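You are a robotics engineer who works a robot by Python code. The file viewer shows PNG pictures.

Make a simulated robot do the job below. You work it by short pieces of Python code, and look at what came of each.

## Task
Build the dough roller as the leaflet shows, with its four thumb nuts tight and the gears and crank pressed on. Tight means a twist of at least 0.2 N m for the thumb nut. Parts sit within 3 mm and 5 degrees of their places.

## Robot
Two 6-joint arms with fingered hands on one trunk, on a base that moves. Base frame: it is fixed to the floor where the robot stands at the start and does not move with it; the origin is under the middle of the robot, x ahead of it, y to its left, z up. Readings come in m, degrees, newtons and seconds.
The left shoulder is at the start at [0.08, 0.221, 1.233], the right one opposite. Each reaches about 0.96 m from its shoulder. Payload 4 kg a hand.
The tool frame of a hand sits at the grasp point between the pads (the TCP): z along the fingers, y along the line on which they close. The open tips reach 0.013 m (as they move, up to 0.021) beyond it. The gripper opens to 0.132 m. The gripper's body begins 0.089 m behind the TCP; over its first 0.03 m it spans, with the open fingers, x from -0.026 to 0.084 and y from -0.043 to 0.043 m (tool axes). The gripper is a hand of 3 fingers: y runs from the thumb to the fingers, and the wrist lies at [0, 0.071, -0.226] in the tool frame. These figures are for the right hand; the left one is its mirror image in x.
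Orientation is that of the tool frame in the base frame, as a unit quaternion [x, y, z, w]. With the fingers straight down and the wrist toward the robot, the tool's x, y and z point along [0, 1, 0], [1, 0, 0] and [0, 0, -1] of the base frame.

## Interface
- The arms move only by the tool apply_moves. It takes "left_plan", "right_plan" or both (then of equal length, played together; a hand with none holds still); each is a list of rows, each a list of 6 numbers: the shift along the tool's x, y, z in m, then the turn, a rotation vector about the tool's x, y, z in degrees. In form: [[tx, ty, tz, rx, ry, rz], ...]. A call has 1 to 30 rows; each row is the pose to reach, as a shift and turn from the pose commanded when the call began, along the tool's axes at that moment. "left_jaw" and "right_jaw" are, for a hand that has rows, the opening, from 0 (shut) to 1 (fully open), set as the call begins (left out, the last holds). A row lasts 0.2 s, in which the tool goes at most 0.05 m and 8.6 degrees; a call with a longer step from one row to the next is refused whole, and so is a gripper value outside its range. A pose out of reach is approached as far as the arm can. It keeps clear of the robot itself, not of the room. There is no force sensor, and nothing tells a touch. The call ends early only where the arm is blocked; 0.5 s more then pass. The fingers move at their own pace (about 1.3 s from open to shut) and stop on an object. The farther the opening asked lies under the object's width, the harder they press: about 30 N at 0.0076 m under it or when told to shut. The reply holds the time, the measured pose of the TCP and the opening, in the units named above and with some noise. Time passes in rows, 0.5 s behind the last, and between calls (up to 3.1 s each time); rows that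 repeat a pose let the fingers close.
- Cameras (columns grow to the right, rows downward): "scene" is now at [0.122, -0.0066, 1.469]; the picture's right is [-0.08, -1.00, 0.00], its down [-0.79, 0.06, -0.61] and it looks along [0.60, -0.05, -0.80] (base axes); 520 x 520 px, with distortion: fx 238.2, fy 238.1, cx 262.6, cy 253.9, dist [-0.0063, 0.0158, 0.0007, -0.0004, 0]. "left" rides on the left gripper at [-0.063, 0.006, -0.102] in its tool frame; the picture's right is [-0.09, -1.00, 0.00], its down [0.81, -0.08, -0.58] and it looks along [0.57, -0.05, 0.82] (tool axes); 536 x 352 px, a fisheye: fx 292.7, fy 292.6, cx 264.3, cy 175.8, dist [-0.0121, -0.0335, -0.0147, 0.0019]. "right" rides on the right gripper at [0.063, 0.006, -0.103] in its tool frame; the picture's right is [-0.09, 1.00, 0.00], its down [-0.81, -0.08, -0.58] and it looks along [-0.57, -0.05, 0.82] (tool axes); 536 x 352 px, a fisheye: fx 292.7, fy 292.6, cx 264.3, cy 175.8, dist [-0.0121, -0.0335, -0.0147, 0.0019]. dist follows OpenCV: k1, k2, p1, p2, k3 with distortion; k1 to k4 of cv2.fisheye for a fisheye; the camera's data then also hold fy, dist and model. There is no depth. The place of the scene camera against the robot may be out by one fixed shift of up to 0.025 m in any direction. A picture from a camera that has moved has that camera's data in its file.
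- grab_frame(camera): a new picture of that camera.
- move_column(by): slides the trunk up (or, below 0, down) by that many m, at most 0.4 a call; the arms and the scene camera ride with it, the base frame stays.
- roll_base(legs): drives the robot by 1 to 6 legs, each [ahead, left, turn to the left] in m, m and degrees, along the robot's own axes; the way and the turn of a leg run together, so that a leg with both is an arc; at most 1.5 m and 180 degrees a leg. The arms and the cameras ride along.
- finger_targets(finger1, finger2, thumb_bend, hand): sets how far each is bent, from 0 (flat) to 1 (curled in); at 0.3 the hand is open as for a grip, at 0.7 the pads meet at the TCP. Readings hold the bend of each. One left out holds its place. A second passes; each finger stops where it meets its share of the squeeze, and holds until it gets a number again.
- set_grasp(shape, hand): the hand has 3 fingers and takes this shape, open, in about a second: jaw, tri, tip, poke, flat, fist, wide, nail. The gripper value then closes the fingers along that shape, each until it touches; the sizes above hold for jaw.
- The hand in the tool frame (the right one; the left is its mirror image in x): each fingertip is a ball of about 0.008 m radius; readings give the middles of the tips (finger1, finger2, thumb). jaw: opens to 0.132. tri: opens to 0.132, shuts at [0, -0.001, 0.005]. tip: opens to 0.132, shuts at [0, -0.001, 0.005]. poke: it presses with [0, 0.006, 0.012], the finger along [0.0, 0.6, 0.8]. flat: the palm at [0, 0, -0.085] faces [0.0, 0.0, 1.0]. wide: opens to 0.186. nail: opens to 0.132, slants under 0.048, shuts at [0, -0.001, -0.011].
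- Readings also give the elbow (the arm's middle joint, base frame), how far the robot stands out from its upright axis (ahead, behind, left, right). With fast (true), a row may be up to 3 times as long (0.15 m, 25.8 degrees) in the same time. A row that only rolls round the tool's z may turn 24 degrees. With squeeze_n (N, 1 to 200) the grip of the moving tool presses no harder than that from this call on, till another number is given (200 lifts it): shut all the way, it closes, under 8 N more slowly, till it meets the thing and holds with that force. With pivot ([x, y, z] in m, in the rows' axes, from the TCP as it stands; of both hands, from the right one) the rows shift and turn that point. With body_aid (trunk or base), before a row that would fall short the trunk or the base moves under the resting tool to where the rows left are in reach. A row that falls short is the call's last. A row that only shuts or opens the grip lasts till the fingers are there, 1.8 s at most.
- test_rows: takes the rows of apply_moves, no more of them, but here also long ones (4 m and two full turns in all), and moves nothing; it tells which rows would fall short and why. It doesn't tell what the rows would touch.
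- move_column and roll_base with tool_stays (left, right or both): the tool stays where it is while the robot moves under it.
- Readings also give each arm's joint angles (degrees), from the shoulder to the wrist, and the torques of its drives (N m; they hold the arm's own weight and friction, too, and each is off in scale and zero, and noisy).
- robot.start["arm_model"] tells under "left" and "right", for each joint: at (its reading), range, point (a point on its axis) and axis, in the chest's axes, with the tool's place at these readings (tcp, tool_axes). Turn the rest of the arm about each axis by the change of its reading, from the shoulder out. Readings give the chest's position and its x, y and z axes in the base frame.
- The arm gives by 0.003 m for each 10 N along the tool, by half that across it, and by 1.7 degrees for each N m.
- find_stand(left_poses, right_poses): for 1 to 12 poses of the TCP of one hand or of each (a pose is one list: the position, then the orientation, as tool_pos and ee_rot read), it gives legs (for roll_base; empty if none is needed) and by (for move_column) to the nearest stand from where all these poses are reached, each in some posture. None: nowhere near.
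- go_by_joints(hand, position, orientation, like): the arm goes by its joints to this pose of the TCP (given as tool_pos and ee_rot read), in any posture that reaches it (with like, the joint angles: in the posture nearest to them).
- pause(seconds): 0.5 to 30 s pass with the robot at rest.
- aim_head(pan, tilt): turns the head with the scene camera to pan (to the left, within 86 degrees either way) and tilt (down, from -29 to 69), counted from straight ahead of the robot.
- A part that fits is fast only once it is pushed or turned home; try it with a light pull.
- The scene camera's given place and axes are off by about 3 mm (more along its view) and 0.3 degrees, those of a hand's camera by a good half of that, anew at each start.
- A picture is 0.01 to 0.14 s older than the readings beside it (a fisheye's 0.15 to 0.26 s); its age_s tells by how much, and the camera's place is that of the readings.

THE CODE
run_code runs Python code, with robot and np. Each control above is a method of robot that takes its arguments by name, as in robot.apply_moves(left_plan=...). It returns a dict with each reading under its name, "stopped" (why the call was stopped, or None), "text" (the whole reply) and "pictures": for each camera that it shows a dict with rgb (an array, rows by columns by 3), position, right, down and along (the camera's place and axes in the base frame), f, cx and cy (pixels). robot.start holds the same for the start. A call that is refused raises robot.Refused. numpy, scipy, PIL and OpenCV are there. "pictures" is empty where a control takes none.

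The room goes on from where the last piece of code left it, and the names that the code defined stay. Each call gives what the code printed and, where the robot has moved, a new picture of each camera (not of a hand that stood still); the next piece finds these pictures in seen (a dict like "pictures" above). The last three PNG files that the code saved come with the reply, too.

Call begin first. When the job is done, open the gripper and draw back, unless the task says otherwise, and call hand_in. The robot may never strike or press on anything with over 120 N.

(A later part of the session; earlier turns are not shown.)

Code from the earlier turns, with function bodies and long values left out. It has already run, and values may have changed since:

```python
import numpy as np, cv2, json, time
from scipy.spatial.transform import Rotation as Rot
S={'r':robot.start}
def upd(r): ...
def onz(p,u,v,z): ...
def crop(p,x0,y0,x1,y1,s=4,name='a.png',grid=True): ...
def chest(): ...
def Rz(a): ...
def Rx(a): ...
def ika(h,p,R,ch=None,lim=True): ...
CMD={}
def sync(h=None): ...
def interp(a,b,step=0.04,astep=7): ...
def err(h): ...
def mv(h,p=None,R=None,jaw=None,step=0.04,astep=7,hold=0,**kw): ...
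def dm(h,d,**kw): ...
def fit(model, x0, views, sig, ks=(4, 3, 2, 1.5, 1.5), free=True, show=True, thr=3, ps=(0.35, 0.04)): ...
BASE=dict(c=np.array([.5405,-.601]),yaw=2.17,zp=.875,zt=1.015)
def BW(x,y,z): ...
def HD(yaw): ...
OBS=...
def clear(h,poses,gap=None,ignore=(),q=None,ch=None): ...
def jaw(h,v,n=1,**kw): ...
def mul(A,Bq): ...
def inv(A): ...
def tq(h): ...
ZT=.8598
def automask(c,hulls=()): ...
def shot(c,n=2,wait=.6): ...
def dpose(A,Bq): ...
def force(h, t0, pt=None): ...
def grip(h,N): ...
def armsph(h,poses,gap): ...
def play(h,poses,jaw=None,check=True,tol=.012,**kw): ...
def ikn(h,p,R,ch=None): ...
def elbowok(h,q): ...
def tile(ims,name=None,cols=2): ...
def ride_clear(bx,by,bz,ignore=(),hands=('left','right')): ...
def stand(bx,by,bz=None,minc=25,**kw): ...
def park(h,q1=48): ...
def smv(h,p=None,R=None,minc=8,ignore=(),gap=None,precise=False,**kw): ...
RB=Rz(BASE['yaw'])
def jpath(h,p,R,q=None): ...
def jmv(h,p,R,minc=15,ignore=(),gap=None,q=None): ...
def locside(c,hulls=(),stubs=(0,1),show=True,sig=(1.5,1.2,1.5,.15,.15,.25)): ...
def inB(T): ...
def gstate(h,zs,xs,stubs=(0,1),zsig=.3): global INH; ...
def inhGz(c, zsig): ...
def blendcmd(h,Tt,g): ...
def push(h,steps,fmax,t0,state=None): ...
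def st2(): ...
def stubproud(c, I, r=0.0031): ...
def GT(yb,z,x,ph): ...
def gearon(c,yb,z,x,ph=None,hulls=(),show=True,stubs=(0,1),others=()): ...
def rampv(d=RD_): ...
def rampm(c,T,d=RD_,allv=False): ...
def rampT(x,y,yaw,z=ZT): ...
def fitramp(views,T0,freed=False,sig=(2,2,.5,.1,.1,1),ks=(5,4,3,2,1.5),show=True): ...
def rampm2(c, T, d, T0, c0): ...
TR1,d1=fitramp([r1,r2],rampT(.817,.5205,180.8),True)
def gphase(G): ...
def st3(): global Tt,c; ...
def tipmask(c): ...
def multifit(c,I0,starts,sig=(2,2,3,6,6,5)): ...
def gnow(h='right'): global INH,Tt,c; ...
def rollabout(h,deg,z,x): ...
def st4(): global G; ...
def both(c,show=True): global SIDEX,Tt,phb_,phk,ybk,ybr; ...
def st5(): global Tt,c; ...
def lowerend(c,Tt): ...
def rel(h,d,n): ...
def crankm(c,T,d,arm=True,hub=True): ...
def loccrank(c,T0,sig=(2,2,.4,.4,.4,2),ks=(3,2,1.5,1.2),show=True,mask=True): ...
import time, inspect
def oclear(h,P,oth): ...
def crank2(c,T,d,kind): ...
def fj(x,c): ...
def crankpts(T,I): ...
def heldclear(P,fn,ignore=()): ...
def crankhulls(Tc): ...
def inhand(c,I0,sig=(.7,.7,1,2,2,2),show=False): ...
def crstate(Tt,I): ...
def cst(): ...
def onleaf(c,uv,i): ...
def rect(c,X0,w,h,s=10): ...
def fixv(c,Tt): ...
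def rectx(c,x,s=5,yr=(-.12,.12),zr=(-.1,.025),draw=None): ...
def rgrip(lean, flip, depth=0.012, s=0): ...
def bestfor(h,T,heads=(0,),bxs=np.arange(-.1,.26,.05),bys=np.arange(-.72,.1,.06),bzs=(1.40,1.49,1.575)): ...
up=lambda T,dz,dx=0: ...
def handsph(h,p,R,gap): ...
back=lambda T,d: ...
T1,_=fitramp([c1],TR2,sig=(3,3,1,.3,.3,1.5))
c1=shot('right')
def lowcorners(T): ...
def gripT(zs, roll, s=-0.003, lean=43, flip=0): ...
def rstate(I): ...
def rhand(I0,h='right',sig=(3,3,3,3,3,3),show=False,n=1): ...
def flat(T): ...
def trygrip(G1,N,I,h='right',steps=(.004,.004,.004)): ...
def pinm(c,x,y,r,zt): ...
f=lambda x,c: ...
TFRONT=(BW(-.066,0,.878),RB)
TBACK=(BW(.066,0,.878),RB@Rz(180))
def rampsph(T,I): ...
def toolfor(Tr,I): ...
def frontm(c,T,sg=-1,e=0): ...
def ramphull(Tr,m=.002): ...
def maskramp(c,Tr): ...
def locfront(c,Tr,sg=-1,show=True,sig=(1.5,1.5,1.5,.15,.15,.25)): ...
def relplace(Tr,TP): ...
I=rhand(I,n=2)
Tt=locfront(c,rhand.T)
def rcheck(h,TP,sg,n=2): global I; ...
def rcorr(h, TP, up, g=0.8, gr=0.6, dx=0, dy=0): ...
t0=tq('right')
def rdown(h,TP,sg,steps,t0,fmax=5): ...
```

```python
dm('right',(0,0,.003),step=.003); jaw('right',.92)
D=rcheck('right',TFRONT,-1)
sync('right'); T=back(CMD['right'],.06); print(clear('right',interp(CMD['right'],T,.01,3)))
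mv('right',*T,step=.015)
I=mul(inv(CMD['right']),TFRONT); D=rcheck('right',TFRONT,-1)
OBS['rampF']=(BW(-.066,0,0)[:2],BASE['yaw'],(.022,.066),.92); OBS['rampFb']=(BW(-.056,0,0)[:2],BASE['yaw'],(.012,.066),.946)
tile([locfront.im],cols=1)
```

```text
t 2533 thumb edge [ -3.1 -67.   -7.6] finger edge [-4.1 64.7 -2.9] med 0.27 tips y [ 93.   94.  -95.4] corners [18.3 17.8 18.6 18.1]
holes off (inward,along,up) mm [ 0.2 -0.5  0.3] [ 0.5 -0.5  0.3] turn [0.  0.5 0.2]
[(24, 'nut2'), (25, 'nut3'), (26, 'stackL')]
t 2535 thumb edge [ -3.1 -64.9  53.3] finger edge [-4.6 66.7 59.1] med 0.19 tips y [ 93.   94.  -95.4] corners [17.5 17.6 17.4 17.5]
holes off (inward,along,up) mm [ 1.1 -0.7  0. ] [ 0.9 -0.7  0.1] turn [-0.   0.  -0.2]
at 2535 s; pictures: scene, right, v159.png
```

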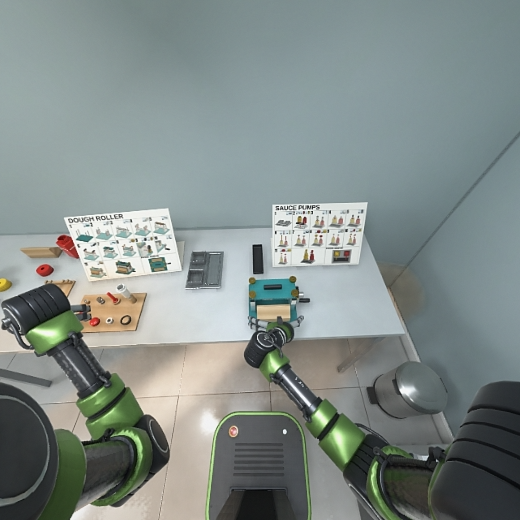

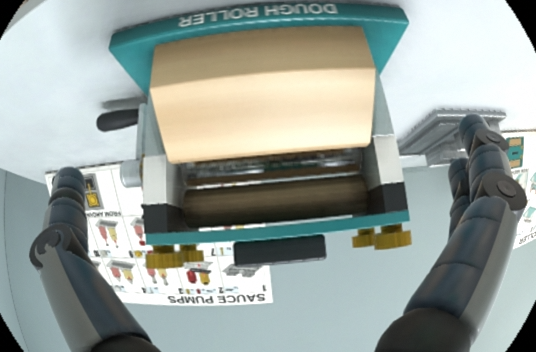

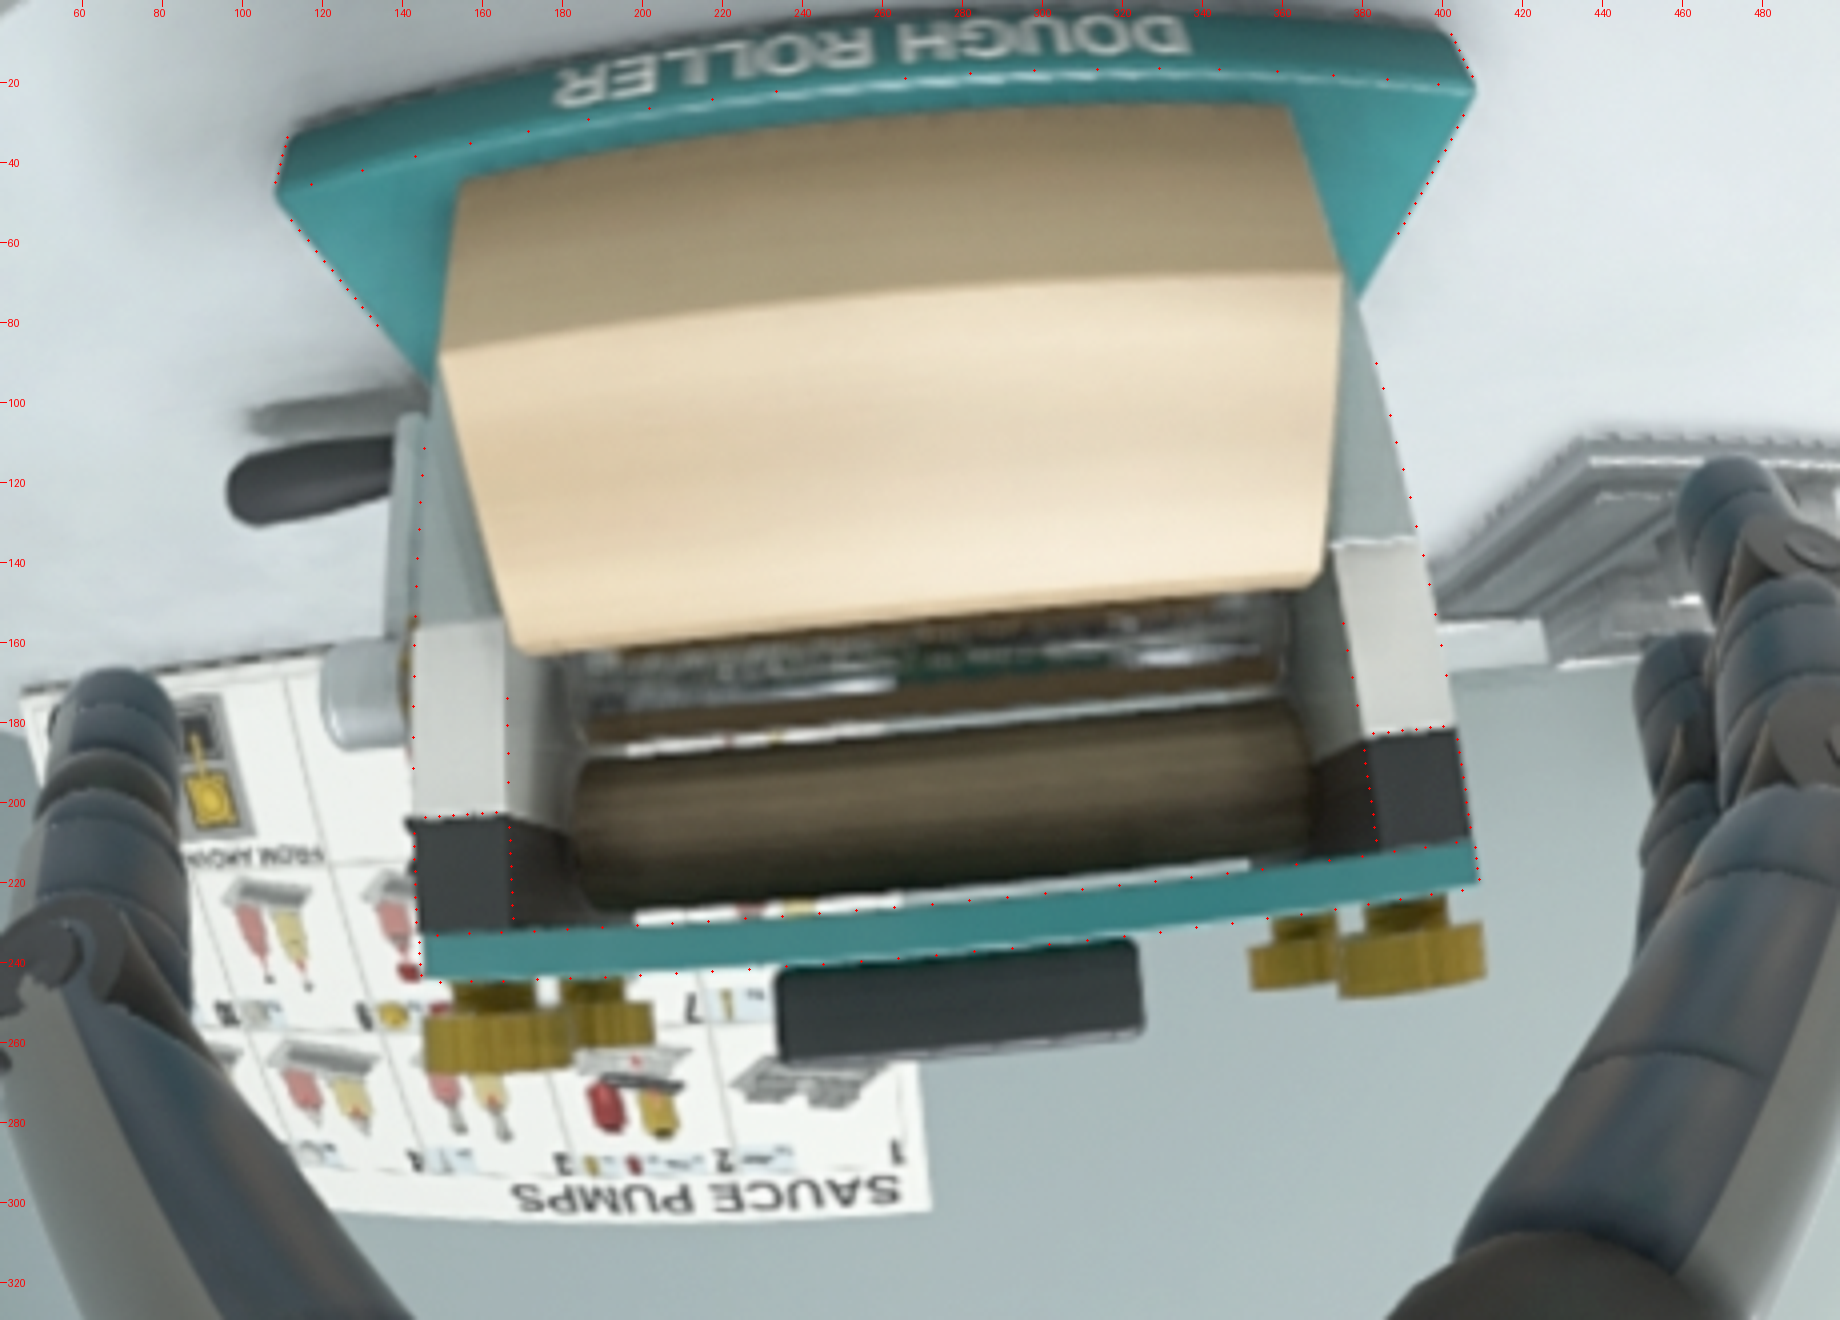

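```python
smv('right',CMD['right'][0]+[-.01,0,.08],minc=20)
print({k:(np.round(v[0],3).tolist(),round(v[1]),v[2],v[3]) for k,v in OBS.items() if k in ('stand','standR','tray','boardR','boardRs','pumpR','botR','capR','capY','botY','cradle','ramp1','rack','boardY','pumpY')})
def evalposes(h,Ts,ch,gap=.14,ignore=(),q7=None):
    ms=[];cs=[];qq=[]
    for T in Ts:
        o=[(q,min(m,elbowok(h,q))) for q,m in ika(h,*T,ch) if q[5]<0 and (q7 is None or q[6]*q7>0)]
        if not o: return None
        q,m=o[0]; ms.append(round(m)); qq.append(q)
    for T,q in zip(Ts,qq): cs.append(clear(h,[T],gap,ignore,q=q,ch=ch)[0])
    return ms,cs,qq
def offR(T,dx,dy,dz): return (T[0]+T[1]@[dx,dy,dz],T[1])
for h,flip in (('right',0),('right',1),('left',1)):
    Gk=gripT(-.0065,3,flip=flip); Ts=[mul(TBACK,Gk),mul(offR(TBACK,-.012,0,.025),Gk),back(mul(TBACK,Gk),.03)]
    out=[]
    for bx in (.12,.16,.2,.24):
        for by in np.arange(-.72,.1,.06):
            for bz in (1.49,1.575):
                r=evalposes(h,Ts,(np.array([bx,by,bz]),np.eye(3)))
                if r: out.append((min(r[0]),bx,round(by,2),bz,r[0],r[1],np.round(r[2][0]).astype(int).tolist()))
    out.sort(key=lambda x:-x[0]); print(h,flip)
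    for o in out[:3]+[o for o in out if o[1]<=.2][:3]: print('  ',o)
```

```text
{'pumpR': ([0.553, -0.005], 0, (0.02, 0.02), 0.995), 'boardR': ([0.51, 0.1], 2, (0.09, 0.14), 0.875), 'boardRs': ([0.53, 0.13], 2, (0.06, 0.09), 0.93), 'stand': ([0.735, -0.25], 2, (0.11, 0.045), 0.905), 'tray': ([0.79, -0.525], 2, (0.09, 0.032), 0.88), 'botR': ([0.83, 0.39], 2, (0.035, 0.035), 0.995), 'botY': ([0.64, 0.72], 2, (0.04, 0.04), 0.995), 'boardY': ([0.49, 0.73], 2, (0.09, 0.14), 0.93), 'pumpY': ([0.53, 0.82], 0, (0.02, 0.02), 0.995), 'capR': ([0.72, 0.47], 0, (0.03, 0.03), 0.895), 'capY': ([0.633, 0.604], 0, (0.024, 0.024), 0.89), 'cradle': ([0.562, 0.358], 2, (0.095, 0.058), 0.868), 'ramp1': ([0.817, 0.52], 1, (0.022, 0.066), 0.927), 'rack': ([0.645, 0.36], 2, (0.012, 0.058), 0.895), 'standR': ([0.735, -0.325], 2, (0.11, 0.035), 0.882)}
right 0
   (22, 0.24, np.float64(-0.66), 1.575, [26, 22, 23], [(8, 'nut1'), (20, 'nut1'), (29, 'leaf10')], [-27, 27, 0, 40, 51, -89, 119])
   (19, 0.2, np.float64(-0.72), 1.49, [22, 19, 20], [(8, 'nut1'), (20, 'nut1'), (29, 'leaf10')], [-31, 34, 0, 43, 52, -93, 129])
   (18, 0.2, np.float64(-0.6), 1.575, [22, 18, 20], [(8, 'nut1'), (20, 'nut1'), (29, 'leaf10')], [-19, 31, 0, 32, 47, -93, 111])
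   (19, 0.2, np.float64(-0.72), 1.49, [22, 19, 20], [(8, 'nut1'), (20, 'nut1'), (29, 'leaf10')], [-31, 34, 0, 43, 52, -93, 129])
   (18, 0.2, np.float64(-0.6), 1.575, [22, 18, 20], [(8, 'nut1'), (20, 'nut1'), (29, 'leaf10')], [-19, 31, 0, 32, 47, -93, 111])
   (15, 0.16, np.float64(-0.66), 1.49, [18, 15, 17], [(8, 'nut1'), (20, 'nut1'), (29, 'leaf10')], [-23, 37, 0, 38, 50, -97, 123])
right 1
   (31, 0.24, np.float64(0.06), 1.49, [34, 31, 32], [(8, 'nut0'), (20, 'nut0'), (29, 'nut0')], [40, 38, 0, 36, -55, -81, -134])
   (28, 0.24, np.float64(-0.06), 1.575, [31, 28, 29], [(8, 'nut0'), (20, 'nut0'), (29, 'nut0')], [30, 29, 0, 36, -54, -84, -121])
   (25, 0.2, np.float64(0.0), 1.49, [28, 25, 26], [(8, 'nut0'), (20, 'nut0'), (29, 'nut0')], [33, 37, 0, 38, -54, -87, -131])
   (25, 0.2, np.float64(0.0), 1.49, [28, 25, 26], [(8, 'nut0'), (20, 'nut0'), (29, 'nut0')], [33, 37, 0, 38, -54, -87, -131])
   (23, 0.2, np.float64(-0.12), 1.575, [27, 23, 26], [(8, 'nut0'), (20, 'nut0'), (29, 'nut0')], [22, 33, 0, 29, -51, -87, -115])
   (21, 0.16, np.float64(-0.06), 1.49, [23, 21, 22], [(8, 'nut0'), (20, 'nut0'), (29, 'nut0')], [26, 39, 0, 35, -52, -92, -126])
left 1
   (27, 0.24, np.float64(-0.48), 1.575, [27, 31, 28], [(8, 'nut0'), (20, 'nut0'), (29, 'leaf10')], [-32, 33, 0, 29, 55, -80, 120])
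   (26, 0.24, np.float64(-0.42), 1.49, [29, 26, 27], [(8, 'nut0'), (20, 'nut0'), (29, 'leaf10')], [-37, 31, 0, 48, 54, -86, 137])
   (25, 0.2, np.float64(-0.42), 1.49, [28, 28, 25], [(8, 'nut0'), (20, 'nut0'), (29, 'leaf10')], [-35, 41, 0, 30, 55, -83, 129])
   (25, 0.2, np.float64(-0.42), 1.49, [28, 28, 25], [(8, 'nut0'), (20, 'nut0'), (29, 'leaf10')], [-35, 41, 0, 30, 55, -83, 129])
   (20, 0.16, np.float64(-0.48), 1.49, [25, 24, 20], [(8, 'nut0'), (20, 'nut0'), (29, 'leaf10')], [-28, 43, 0, 27, 53, -88, 124])
   (20, 0.2, np.float64(-0.48), 1.49, [23, 20, 21], [(8, 'nut0'), (20, 'nut0'), (29, 'leaf10')], [-30, 31, 0, 48, 53, -92, 132])
at 2536 s; pictures: scene, right
```

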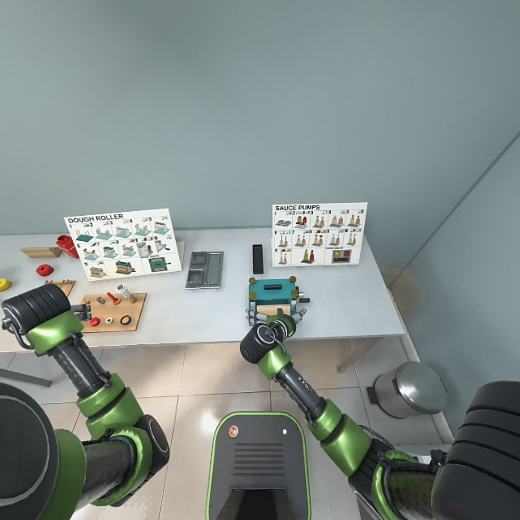

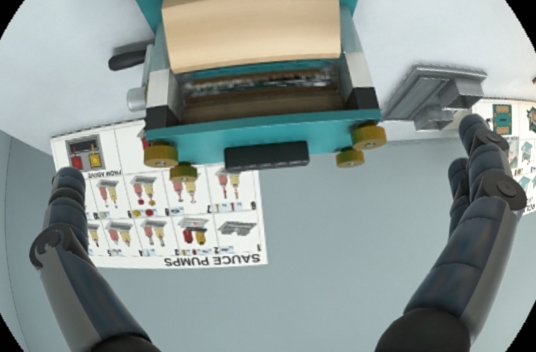

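```python
GL=gripT(-.0065,3,flip=1); GW=(np.array([0,0,.028]),HD(0))
print(rstate(inv(GL)))
out=[]; t=time.time()
for bx in (.18,.21,.24):
  for by in (-.42,-.36,-.30,-.24):
    for bz in (1.50,1.575):
      ch=(np.array([bx,by,bz]),np.eye(3))
      r0=evalposes('left',[mul(TBACK,GL),mul(offR(TBACK,-.016,0,.028),GL)],ch,q7=1)
      if not r0 or min(r0[0])<15: continue
      for sx in (.50,.54,.58):
        for sy in (-.36,-.32):
          for yw in (185,200,215):
            Ts=rampT(sx,sy,yw); r1=evalposes('left',[mul(Ts,GL),mul(offR(Ts,0,0,.05),GL),back(mul(Ts,GL),.06)],ch,gap=.184,q7=1)
            if not r1 or min(r1[0])<10: continue
            r2=evalposes('right',[mul(Ts,GW),mul(offR(Ts,0,0,.1),GW)],ch,gap=.07,q7=-1)
            if not r2: continue
            out.append((min(r0[0]+r1[0]+r2[0]+[c_[0] for c_ in r1[1]+r2[1] if c_[1]!='table']),bx,by,bz,sx,sy,yw,r0[0],r1[0],r2[0],min(r1[1]),min(r2[1])))
out.sort(key=lambda x:-x[0])
for o in out[:12]: print(o)
print(time.time()-t)
```

```text
thumb edge [  3.  -65.8 -10. ] finger edge [ 3.  65.8 -3.1]
(14, 0.21, -0.42, 1.5, 0.5, -0.36, 215, [29, 29], [24, 19, 16], [19, 14], (14, 'stand'), (15, 'table'))
(14, 0.24, -0.42, 1.5, 0.5, -0.36, 215, [30, 27], [18, 16, 17], [14, 17], (14, 'stand'), (15, 'table'))
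(11, 0.21, -0.42, 1.5, 0.5, -0.32, 215, [29, 29], [18, 13, 11], [23, 17], (13, 'stand'), (15, 'table'))
(11, 0.24, -0.42, 1.5, 0.5, -0.32, 215, [30, 27], [18, 13, 11], [25, 22], (13, 'stand'), (15, 'table'))
(11, 0.24, -0.42, 1.5, 0.54, -0.36, 215, [30, 27], [24, 19, 16], [17, 12], (11, 'stand'), (15, 'table'))
(10, 0.21, -0.42, 1.5, 0.54, -0.32, 215, [29, 29], [18, 13, 12], [16, 12], (10, 'stand'), (15, 'table'))
(10, 0.24, -0.42, 1.5, 0.5, -0.36, 200, [30, 27], [16, 11, 10], [17, 21], (15, 'stand'), (15, 'table'))
(10, 0.24, -0.42, 1.5, 0.54, -0.32, 215, [30, 27], [18, 13, 11], [21, 16], (10, 'stand'), (15, 'table'))
(8, 0.21, -0.42, 1.5, 0.54, -0.36, 215, [29, 29], [24, 19, 17], [12, 8], (11, 'stand'), (15, 'table'))
(2, 0.21, -0.42, 1.5, 0.58, -0.36, 215, [29, 29], [24, 19, 17], [5, 3], (11, 'stand'), (2, 'standR'))
(2, 0.24, -0.42, 1.5, 0.58, -0.36, 215, [30, 27], [24, 19, 17], [10, 6], (11, 'stand'), (2, 'standR'))
(-3, 0.21, -0.42, 1.5, 0.58, -0.36, 200, [29, 29], [15, 10, 10], [26, 19], (12, 'stand'), (-3, 'standR'))
2.895125389099121
at 2536 s; pictures: none, as the robot has not moved
```

```python
upd(robot.set_grasp(shape='jaw',hand='right')); jaw('right',.55,squeeze_n=30)
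p,R=park('right',40); P,q=jpath('right',p,R); print(p,q,clear('right',P))
out=[]
Tp=mul(TR1,GW)
for bx in (.1,.14,.18,.22):
  for by in np.arange(.1,.62,.06):
    for bz in (1.50,1.575):
      r=evalposes('right',[Tp,(Tp[0]+[0,0,.1],Tp[1]),(Tp[0]+[-.05,0,.2],Tp[1])],(np.array([bx,by,bz]),np.eye(3)),gap=.075,ignore=('ramp1','table'),q7=-1)
      if r: out.append((min(r[0]),bx,round(by,2),bz,r[0],r[1],np.round(r[2][0]).astype(int).tolist()))
out.sort(key=lambda x:-x[0])
for o in out[:8]: print(o)
```

```text
[ 0.3361 -1.0652  1.1808] [  39.9988   -2.9814    0.      131.9869  -30.001   -90.0037 -115.0015] [(56, 'nut3'), (64, 'rod3'), (68, 'top')]
(26, 0.22, np.float64(0.4), 1.5, [41, 31, 26], [(6, 'capR'), (77, 'wall'), (123, 'botR')], [-37, 32, 0, 49, -29, -51, -131])
(25, 0.18, np.float64(0.4), 1.5, [30, 31, 25], [(6, 'capR'), (77, 'wall'), (123, 'botR')], [-35, 42, 0, 32, -32, -43, -128])
(25, 0.22, np.float64(0.34), 1.5, [25, 38, 31], [(6, 'capR'), (77, 'wall'), (123, 'botR')], [-42, 44, 0, 27, -37, -45, -119])
(25, 0.22, np.float64(0.46), 1.575, [36, 30, 25], [(6, 'capR'), (77, 'wall'), (123, 'botR')], [-32, 31, 0, 38, -33, -38, -128])
(21, 0.22, np.float64(0.46), 1.5, [32, 25, 21], [(6, 'capR'), (77, 'wall'), (123, 'botR')], [-32, 25, 0, 61, -25, -53, -140])
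(20, 0.18, np.float64(0.46), 1.5, [32, 24, 20], [(6, 'capR'), (77, 'wall'), (123, 'botR')], [-30, 32, 0, 49, -25, -48, -140])
(19, 0.14, np.float64(0.46), 1.5, [28, 24, 19], [(6, 'capR'), (77, 'wall'), (123, 'botR')], [-28, 43, 0, 30, -28, -39, -136])
(19, 0.22, np.float64(0.52), 1.575, [32, 23, 19], [(6, 'capR'), (77, 'wall'), (123, 'botR')], [-26, 23, 0, 51, -26, -40, -140])
at 2539 s; pictures: scene, right
```

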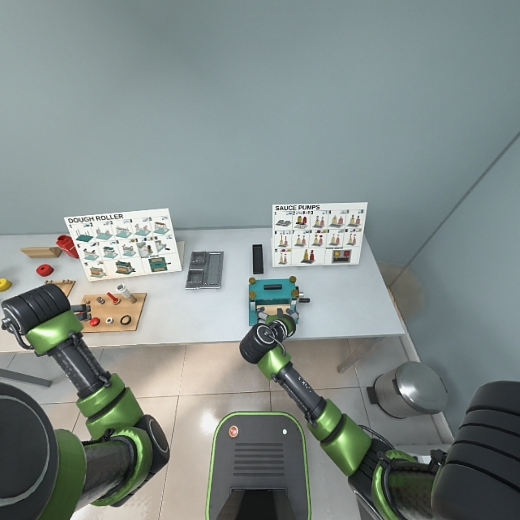

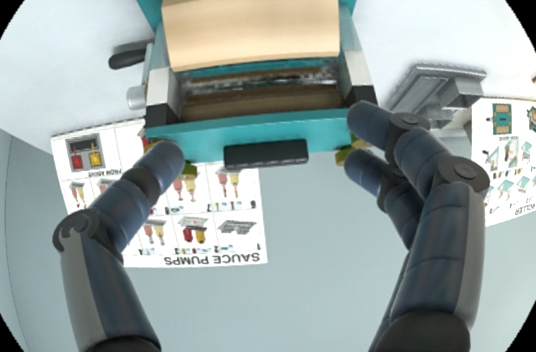

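```python
GW=(np.array([0,0,.028]),Rx(15)@HD(0)); Tp=mul(TR1,GW); TSTG=rampT(.48,-.36,215)
for st in ((.2,.38,1.5),(.2,.42,1.5),(.18,.36,1.48),(.2,.44,1.55)):
    ch=(np.array(st),np.eye(3)); r=evalposes('right',[Tp,back(Tp,.1),(Tp[0]+[-.05,0.02,.2],Tp[1])],ch,gap=.075,ignore=('ramp1','table','capR'),q7=-1); print(st,r[:2] if r else None)
out=[]
for bx in (.0,.05,.1,.15,.2):
  for by in np.arange(-.72,-.3,.06):
    for bz in (1.50,1.575):
      Ts=mul(TSTG,GW); r=evalposes('right',[Ts,(Ts[0]+[0,0,.2],Ts[1])],(np.array([bx,by,bz]),np.eye(3)),gap=.075,ignore=('table',),q7=-1)
      if r: out.append((min(r[0]),bx,round(by,2),bz,r[0],r[1],np.round(r[2][0]).astype(int).tolist()))
out.sort(key=lambda x:-x[0])
for o in out[:6]: print(o)
p,R=park('right',25); jmv('right',p,R,minc=25)
print(ride_clear(.2,.4,1.575),ride_clear(.2,.4,1.5))
```

```text
(0.2, 0.38, 1.5) None
(0.2, 0.42, 1.5) ([17, 34, 23], [(40, 'botR'), (76, 'wall'), (126, 'wall')])
(0.18, 0.36, 1.48) None
(0.2, 0.44, 1.55) None
(25, 0.2, np.float64(-0.66), 1.575, [25, 27], [(85, 'nut2'), (131, 'nut2')], [-78, 36, 0, 27, -49, -51, -114])
(24, 0.2, np.float64(-0.6), 1.575, [30, 24], [(85, 'nut2'), (131, 'nut2')], [-77, 20, 0, 55, -43, -58, -125])
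(22, 0.2, np.float64(-0.72), 1.5, [22, 26], [(85, 'nut2'), (131, 'nut2')], [-79, 45, 0, 24, -45, -56, -119])
(21, 0.2, np.float64(-0.66), 1.5, [29, 21], [(85, 'nut2'), (131, 'nut2')], [-78, 27, 0, 56, -40, -65, -131])
(20, 0.15, np.float64(-0.6), 1.575, [36, 20], [(85, 'nut2'), (131, 'nut2')], [-71, 23, 0, 50, -43, -53, -129])
(20, 0.2, np.float64(-0.54), 1.575, [32, 20], [(85, 'nut2'), (131, 'nut2')], [-75, 9, 0, 70, -41, -60, -130])
[(166, 'pumpY'), (145, 'nut2')] [(103, 'pumpY'), (111, 'pumpR')]
at 2542 s; pictures: scene, right
```

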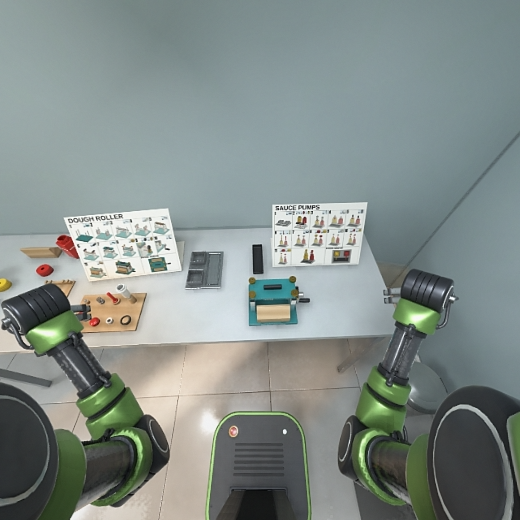

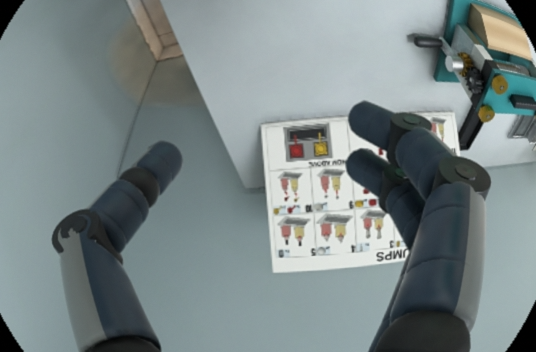

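```python
GW=(np.array([0,0,.028]),Rx(10)@HD(0)); Tp=mul(TR1,GW)
for st in ((.21,.42,1.5),(.21,.45,1.5),(.21,.42,1.47),(.22,.44,1.52)):
    ch=(np.array(st),np.eye(3)); r=evalposes('right',[Tp,back(Tp,.1),(Tp[0]+[-.05,0.02,.2],Tp[1])],ch,gap=.075,ignore=('ramp1','table','capR'),q7=-1); print(st,r[:2] if r else None)
stand(.03,.43,1.575)
```

```text
(0.21, 0.42, 1.5) ([37, 32, 24], [(29, 'botR'), (76, 'wall'), (126, 'wall')])
(0.21, 0.45, 1.5) ([38, 28, 21], [(29, 'botR'), (76, 'wall'), (126, 'wall')])
(0.21, 0.42, 1.47) ([38, 29, 22], [(29, 'botR'), (76, 'wall'), (126, 'wall')])
(0.22, 0.44, 1.52) ([40, 31, 24], [(29, 'botR'), (76, 'wall'), (126, 'wall')])
ride [(190, 'pumpY'), (159, 'nut2')]
base [0.0264, 0.4379, -0.4] [0.0294, 0.435, 1.5733] [1.0, -0.003, -0.0012] [0.475, 0.29, 0.583, 0.508]
at 2547 s; pictures: scene, right, left
```

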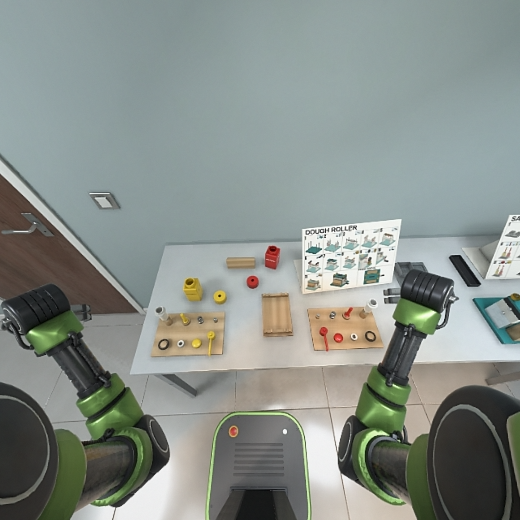

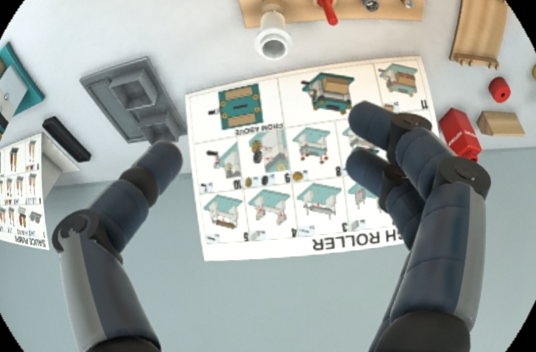

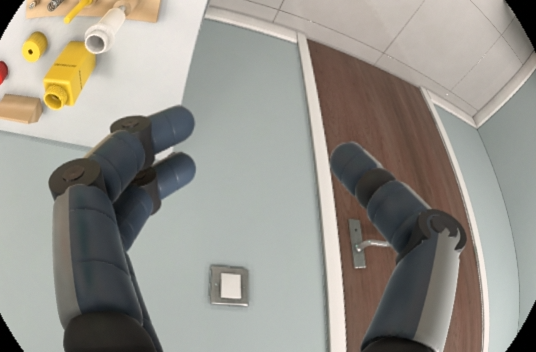

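```python
s=shot('scene'); print(onz(s,195,393,0.0), onz(s,213,425,0.3))
stand(.21,.42,1.5)
T=(Tp[0]+[-.05,0.02,.2],Tp[1]); q,m=ikn('right',*T); P,_=jpath('right',*T,q); print(q,m,clear('right',P))
jmv('right',*T,minc=30,q=q)
smv('right',*back(Tp,.11),minc=25)
c1=shot('right'); automask(c1); T1,_=fitramp([c1],TR1,sig=(3,3,1.5,.3,.3,1.5),ks=(7,5,4,3,2,1.5)); print(dpose(T1,TR1)); tile([crop(c1,0,0,536,352,2,None),fitramp.ims[0]],cols=2)
```

```text
[0.3929 0.8818 0.    ] [0.2097 0.6903 0.3   ]
ride [(116, 'pumpY'), (116, 'pumpR')]
base [0.2072, 0.417, -0.3] [0.2087, 0.4187, 1.5744] [1.0, -0.0028, -0.0005] [0.474, 0.29, 0.584, 0.507]
[ -43.2283   32.0485    0.       82.4611  -32.0818  -87.7968 -147.9558] 24.044169200983077 [(-10, 'leaf00'), (-7, 'leaf01'), (65, 'botR')]
Traceback (most recent call last):
  File "code291", line 4, in <module>
    jmv('right',*T,minc=30,q=q)
    ~~~^^^^^^^^^^^^^^^^^^^^^^^^
  File "code188", line 14, in jmv
    if c[0][0]<minc: raise Exception('too close %s'%c)
                     ^^^^^^^^^^^^^^^^^^^^^^^^^^^^^^^^^
Exception: too close [(-10, 'leaf00'), (-7, 'leaf01'), (65, 'botR')]
at 2552 s; pictures: scene, right, left
```

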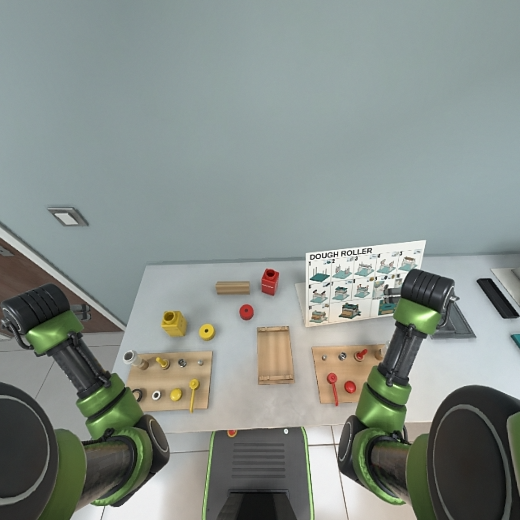

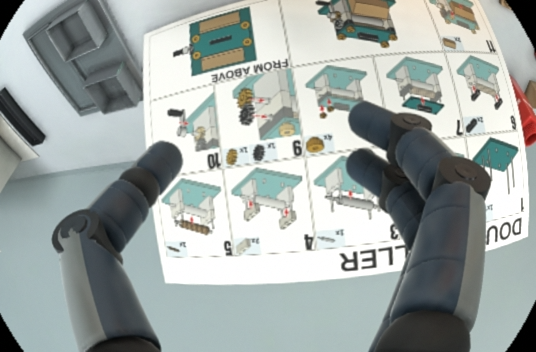

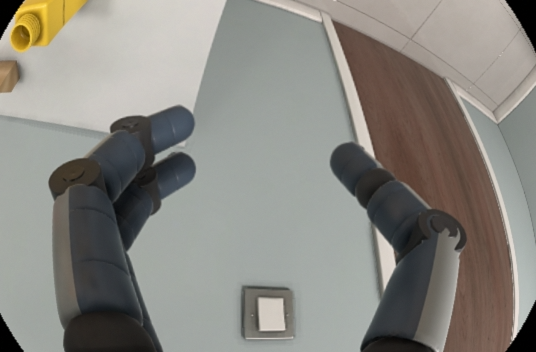

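```python
p,R=park('right',-40); P,q=jpath('right',p,R); print(p,clear('right',P))
oth=armsph('left',[CMD['left']],.06); print(oclear('right',P,oth))
jmv('right',p,R,minc=30)
T=(Tp[0]+[-.05,0.02,.2],Tp[1]); q,m=ikn('right',*T); P,_=jpath('right',*T,q); print(q,m,clear('right',P))
jmv('right',*T,minc=30,q=q)
smv('right',*back(Tp,.11),minc=25)
c1=shot('right'); automask(c1); T1,_=fitramp([c1],TR1,sig=(3,3,1.5,.3,.3,1.5),ks=(7,5,4,3,2,1.5)); print(dpose(T1,TR1)); tile([crop(c1,0,0,536,352,2,None),fitramp.ims[0]],cols=2)
```

```text
[0.6369 0.44   1.1063] [(63, 'leaf00'), (83, 'leaf01'), (128, 'botR')]
242
[ -43.1596   32.1768    0.       82.2009  -32.0158  -87.6512 -147.9156] 24.084381274697336 [(101, 'botR'), (126, 'wall'), (139, 'ramp1')]
fit [ 0.6139 -1.6367  0.9625 -0.0232 -0.1191 -0.1932 -0.      0.      0.      0.      0.    ] 
 sd [0.2429 0.4845 0.8796 0.2823 0.2461 0.1154 0.001  0.001  0.001  0.001  0.001 ] med px 0.15 n 72/88
(array([ 0.61, -1.64,  0.96]), array([-0.02, -0.12, -0.19]))
at 2559 s; pictures: scene, right, v160.png
```

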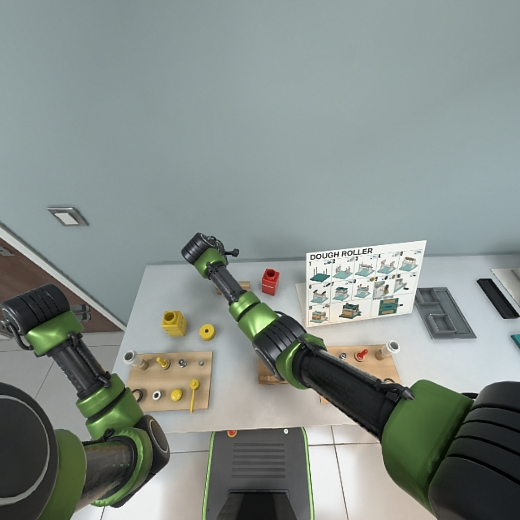

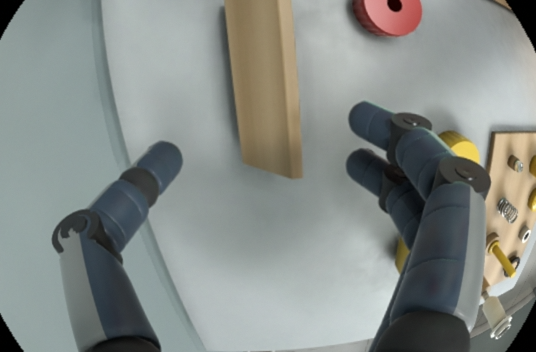

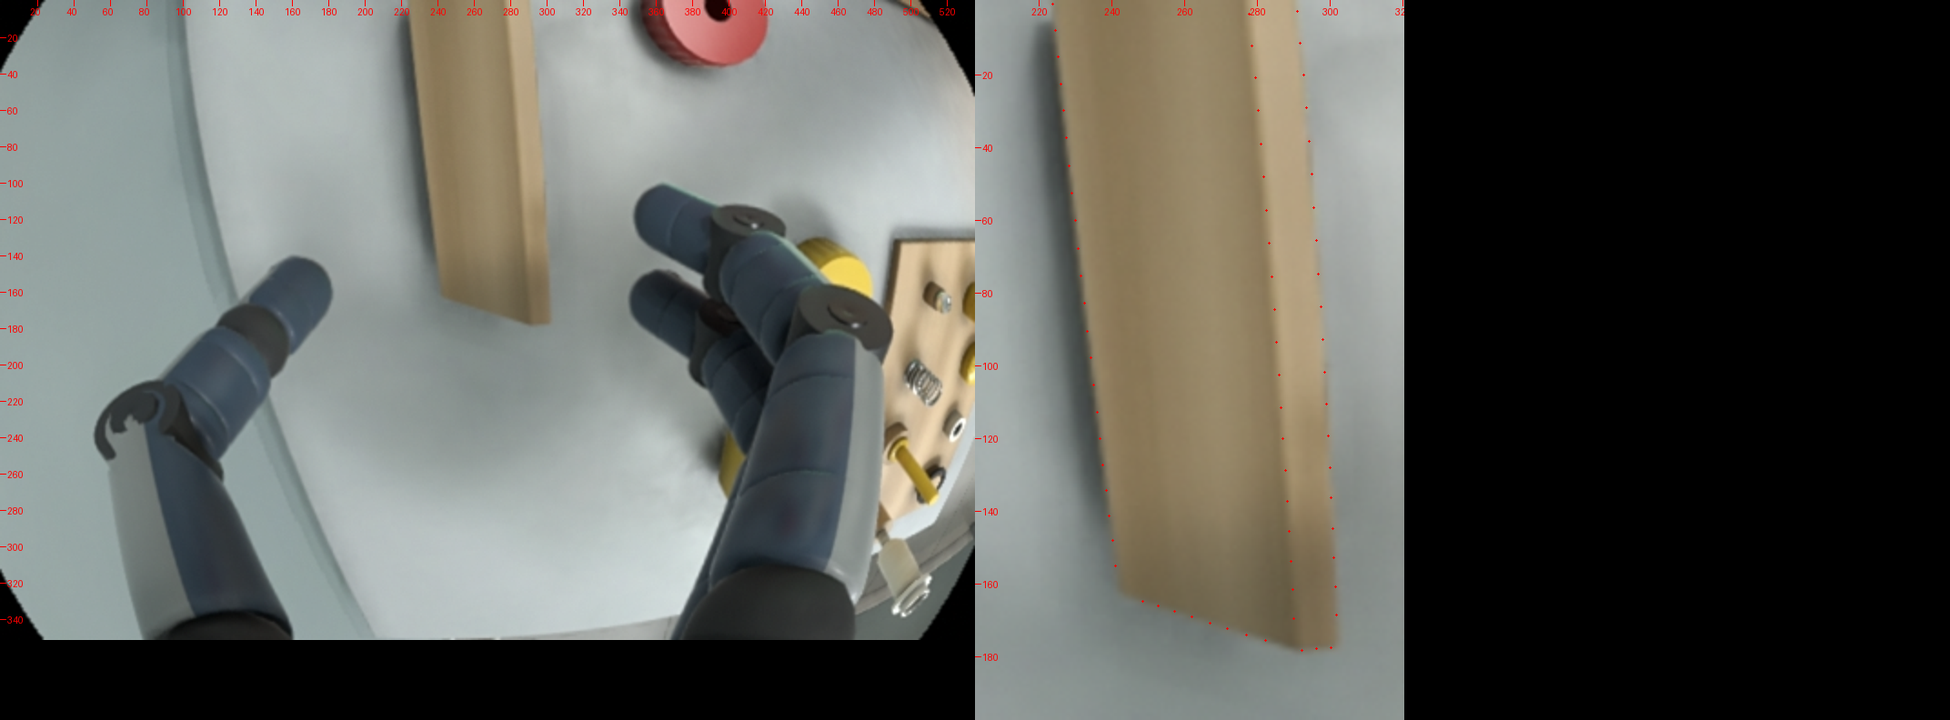

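```python
GW=(np.array([0,0,.030]),Rx(10)@HD(0)); T1=(np.r_[T1[0][:2],ZT+.0005],flat(T1)[1]); Tp=mul(T1,GW)
smv('right',*back(Tp,.05),ignore=('ramp1',),minc=15); t0=tq('right'); smv('right',*Tp,ignore=('ramp1',),minc=4,step=.012); print(force('right',t0))
c1=shot('right'); automask(c1); T2,_=fitramp([c1],T1,sig=(2,2,1.5,.3,.3,1),ks=(7,5,4,3,2,1.5)); I=mul(inv(c1['T']),T2); print(dpose(I,inv(GW))); im=fitramp.ims[0]
tile([crop(c1,0,0,536,352,2,None),im],cols=2)
```

```text
[-0.2206  0.0038  0.4463  0.0714  0.0772  0.1114]
fit [-0.6252 -0.0825  0.7852 -0.0308  0.0939  0.1586 -0.     -0.      0.     -0.      0.    ] 
 sd [0.1903 0.5934 0.3506 0.2218 0.2266 0.0731 0.001  0.001  0.001  0.001  0.001 ] med px 0.23 n 67/88
(array([-0.66, -0.16,  0.48]), array([-0.12, -0.13, -0.05]))
at 2563 s; pictures: scene, right, v161.png
```

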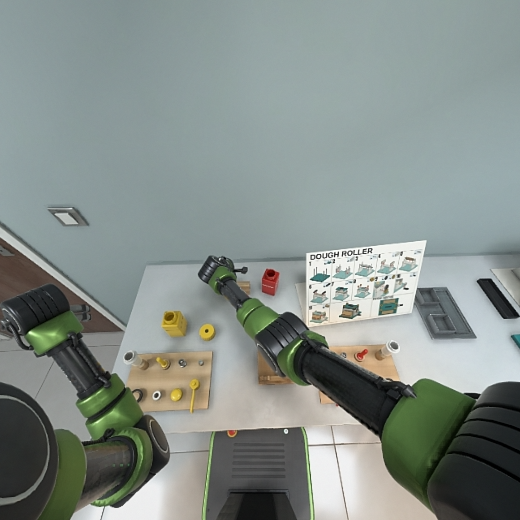

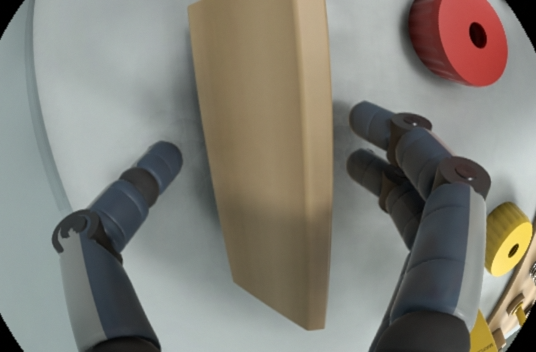

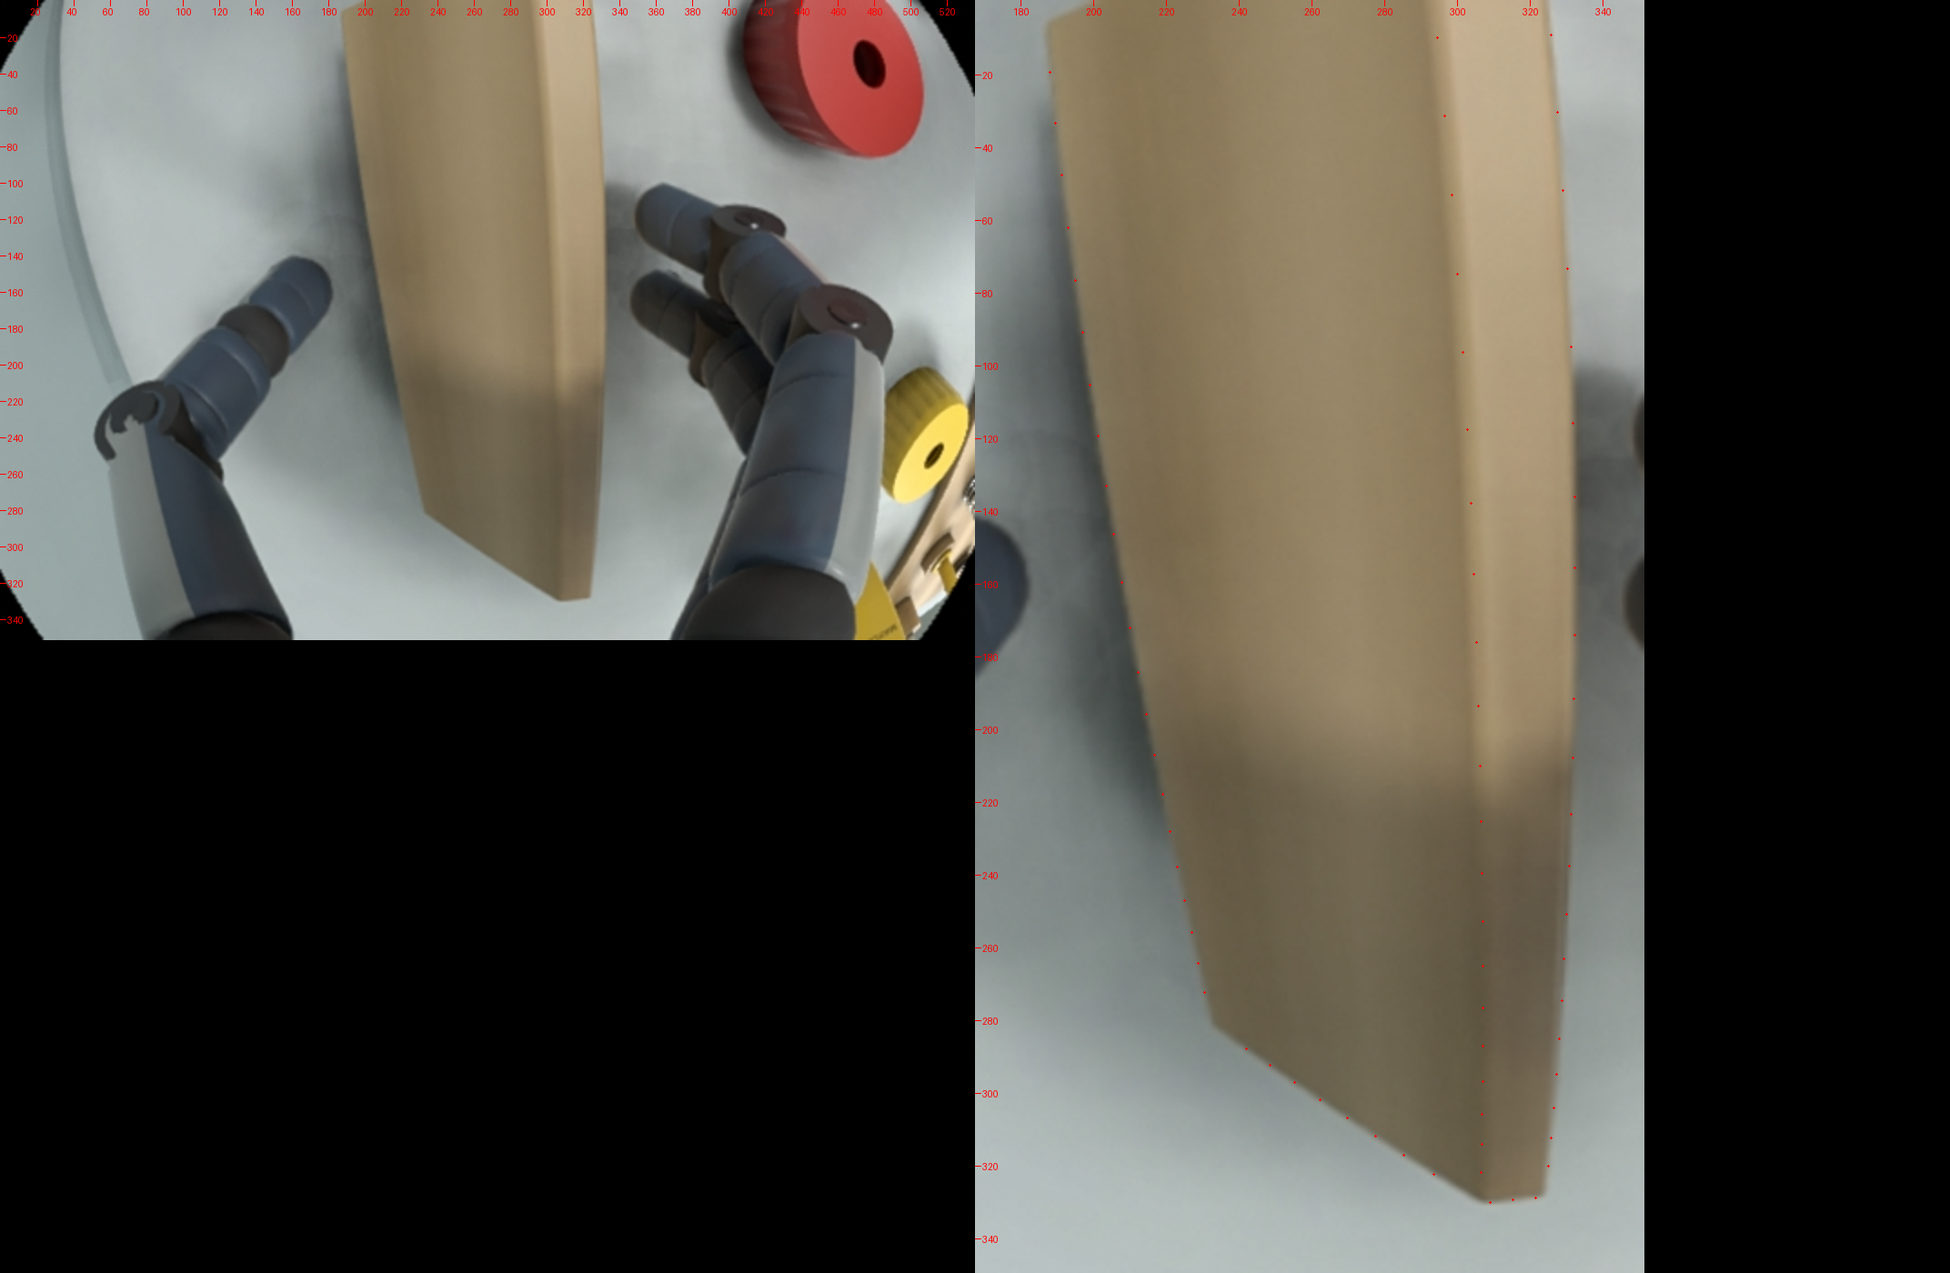

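```python
def whand(I0,h='right'):
    c=shot(h,1); automask(c); T,_=fitramp([c],mul(c['T'],I0),sig=(2,2,2,2,2,2),show=False,ks=(7,5,3,2,1.5)); I=mul(inv(c['T']),T); rhand.T=T; rhand.c=c
    print(dpose(I,inv(GW)),'med %.2f'%fit.med,lowcorners(T),S['r'][h+'_fingertips']); return I
dm('right',(0,0,-.0015)); jaw('right',.4); grip('right',20); I=whand(I)
dm('right',(0,0,.012),step=.003); I=whand(I); upd(robot.pause(seconds=3)); I=whand(I)
```

```text
gap 0.0403 [[0.0123, 0.028, 0.0046], [-0.0121, 0.028, 0.0049], [-0.0001, -0.0282, 0.0031]]
(array([-0.22,  0.43, -1.23]), array([ 0.78, -0.3 ,  0.02])) med 0.15 [0.5 0.9 1.1 1.5] [[0.0123, 0.028, 0.0046], [-0.0121, 0.028, 0.0049], [-0.0001, -0.0282, 0.0031]]
(array([-0.27,  0.46, -1.19]), array([ 0.84, -0.08, -0.11])) med 0.16 [12.  11.9 12.6 12.5] [[0.0123, 0.028, 0.0046], [-0.0121, 0.028, 0.0049], [-0.0001, -0.0282, 0.0031]]
(array([-0.71, -0.23, -0.67]), array([0.36, 0.76, 0.07])) med 0.12 [12.6 10.5 12.8 10.8] [[0.0123, 0.0268, 0.0043], [-0.0121, 0.0263, 0.0051], [-0.0004, -0.0279, 0.0039]]
at 2573 s; pictures: scene, right
```

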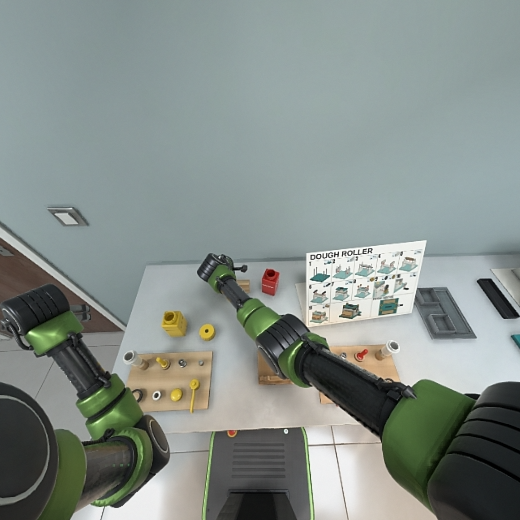

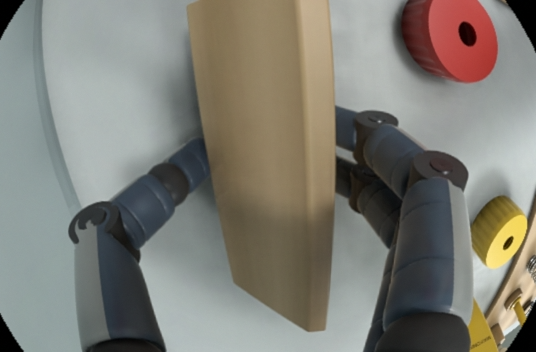

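```python
OBS.pop('ramp1')
c0=chest()[0]; Tcar=mul((np.array([c0[0]+.31,c0[1]+.15,1.04]),Rz(212)),GW)
P=interp(CMD['right'],back(CMD['right'],.1),.02,3); P+=interp(P[-1],(Tp[0]+[-.05,0.02,.18],Tp[1]),.025,4); P+=interp(P[-1],Tcar,.025,4)
oth=armsph('left',[CMD['left']],.06)
print(len(P),clear('right',P),heldclear(P[1:],lambda T:rampsph(T,I)),oclear('right',P,oth),[round(ikn('right',*T)[1]) for T in P[::2]],ikn('right',*Tcar))
```

```text
19 [(37, 'capR'), (46, 'botR'), (46, 'table')] [(36, 'botR'), (49, 'capR'), (50, 'table')] 68 [37, 34, 31, 28, 25, 21, 18, 16, 15, 14] (array([ -67.6461,    8.3721,    0.    ,  115.4136,  -28.8117,  -92.7245, -157.6943]), np.float64(14.305660757636844))
at 2573 s; pictures: none, as the robot has not moved
```

```python
play('right',P); I=whand(I)
print(ride_clear(.13,-.54,1.575))
stand(.13,.42,1.575); I=whand(I)
stand(.13,-.54,1.575); I=whand(I)
```

```text
(array([-1.35, -0.75, -0.12]), array([0.68, 1.04, 0.  ])) med 0.18 [183.7 181.2 183.8 181.4] [[0.0123, 0.0268, 0.0043], [-0.0121, 0.0263, 0.0051], [0.0, -0.0297, 0.0041]]
[(116, 'pumpY'), (119, 'botY')]
ride [(116, 'pumpY'), (119, 'botY')]
base [0.1266, 0.4197, -0.2] [0.1325, 0.4213, 1.5748] [1.0, -0.002, -0.0035] [0.42, 0.29, 0.585, 0.312]
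(array([-1.67, -0.75, -0.28]), array([0.3 , 0.36, 0.1 ])) med 0.16 [258.1 257.4 257.9 257.3] [[0.0123, 0.0268, 0.0043], [-0.0121, 0.0263, 0.0051], [0.0, -0.0297, 0.0041]]
ride [(165, 'pumpY'), (154, 'pumpR')]
base [0.1413, -0.5538, 1.4] [0.1445, -0.5533, 1.5759] [0.9996, 0.0268, -0.0012] [0.418, 0.29, 0.584, 0.313]
(array([-0.66, -0.27, -0.69]), array([-0.35,  0.38,  0.07])) med 0.16 [259.  258.  258.4 257.5] [[0.0123, 0.0268, 0.0043], [-0.0121, 0.0263, 0.0051], [0.0, -0.0297, 0.0041]]
at 2588 s; pictures: scene, right, left
```

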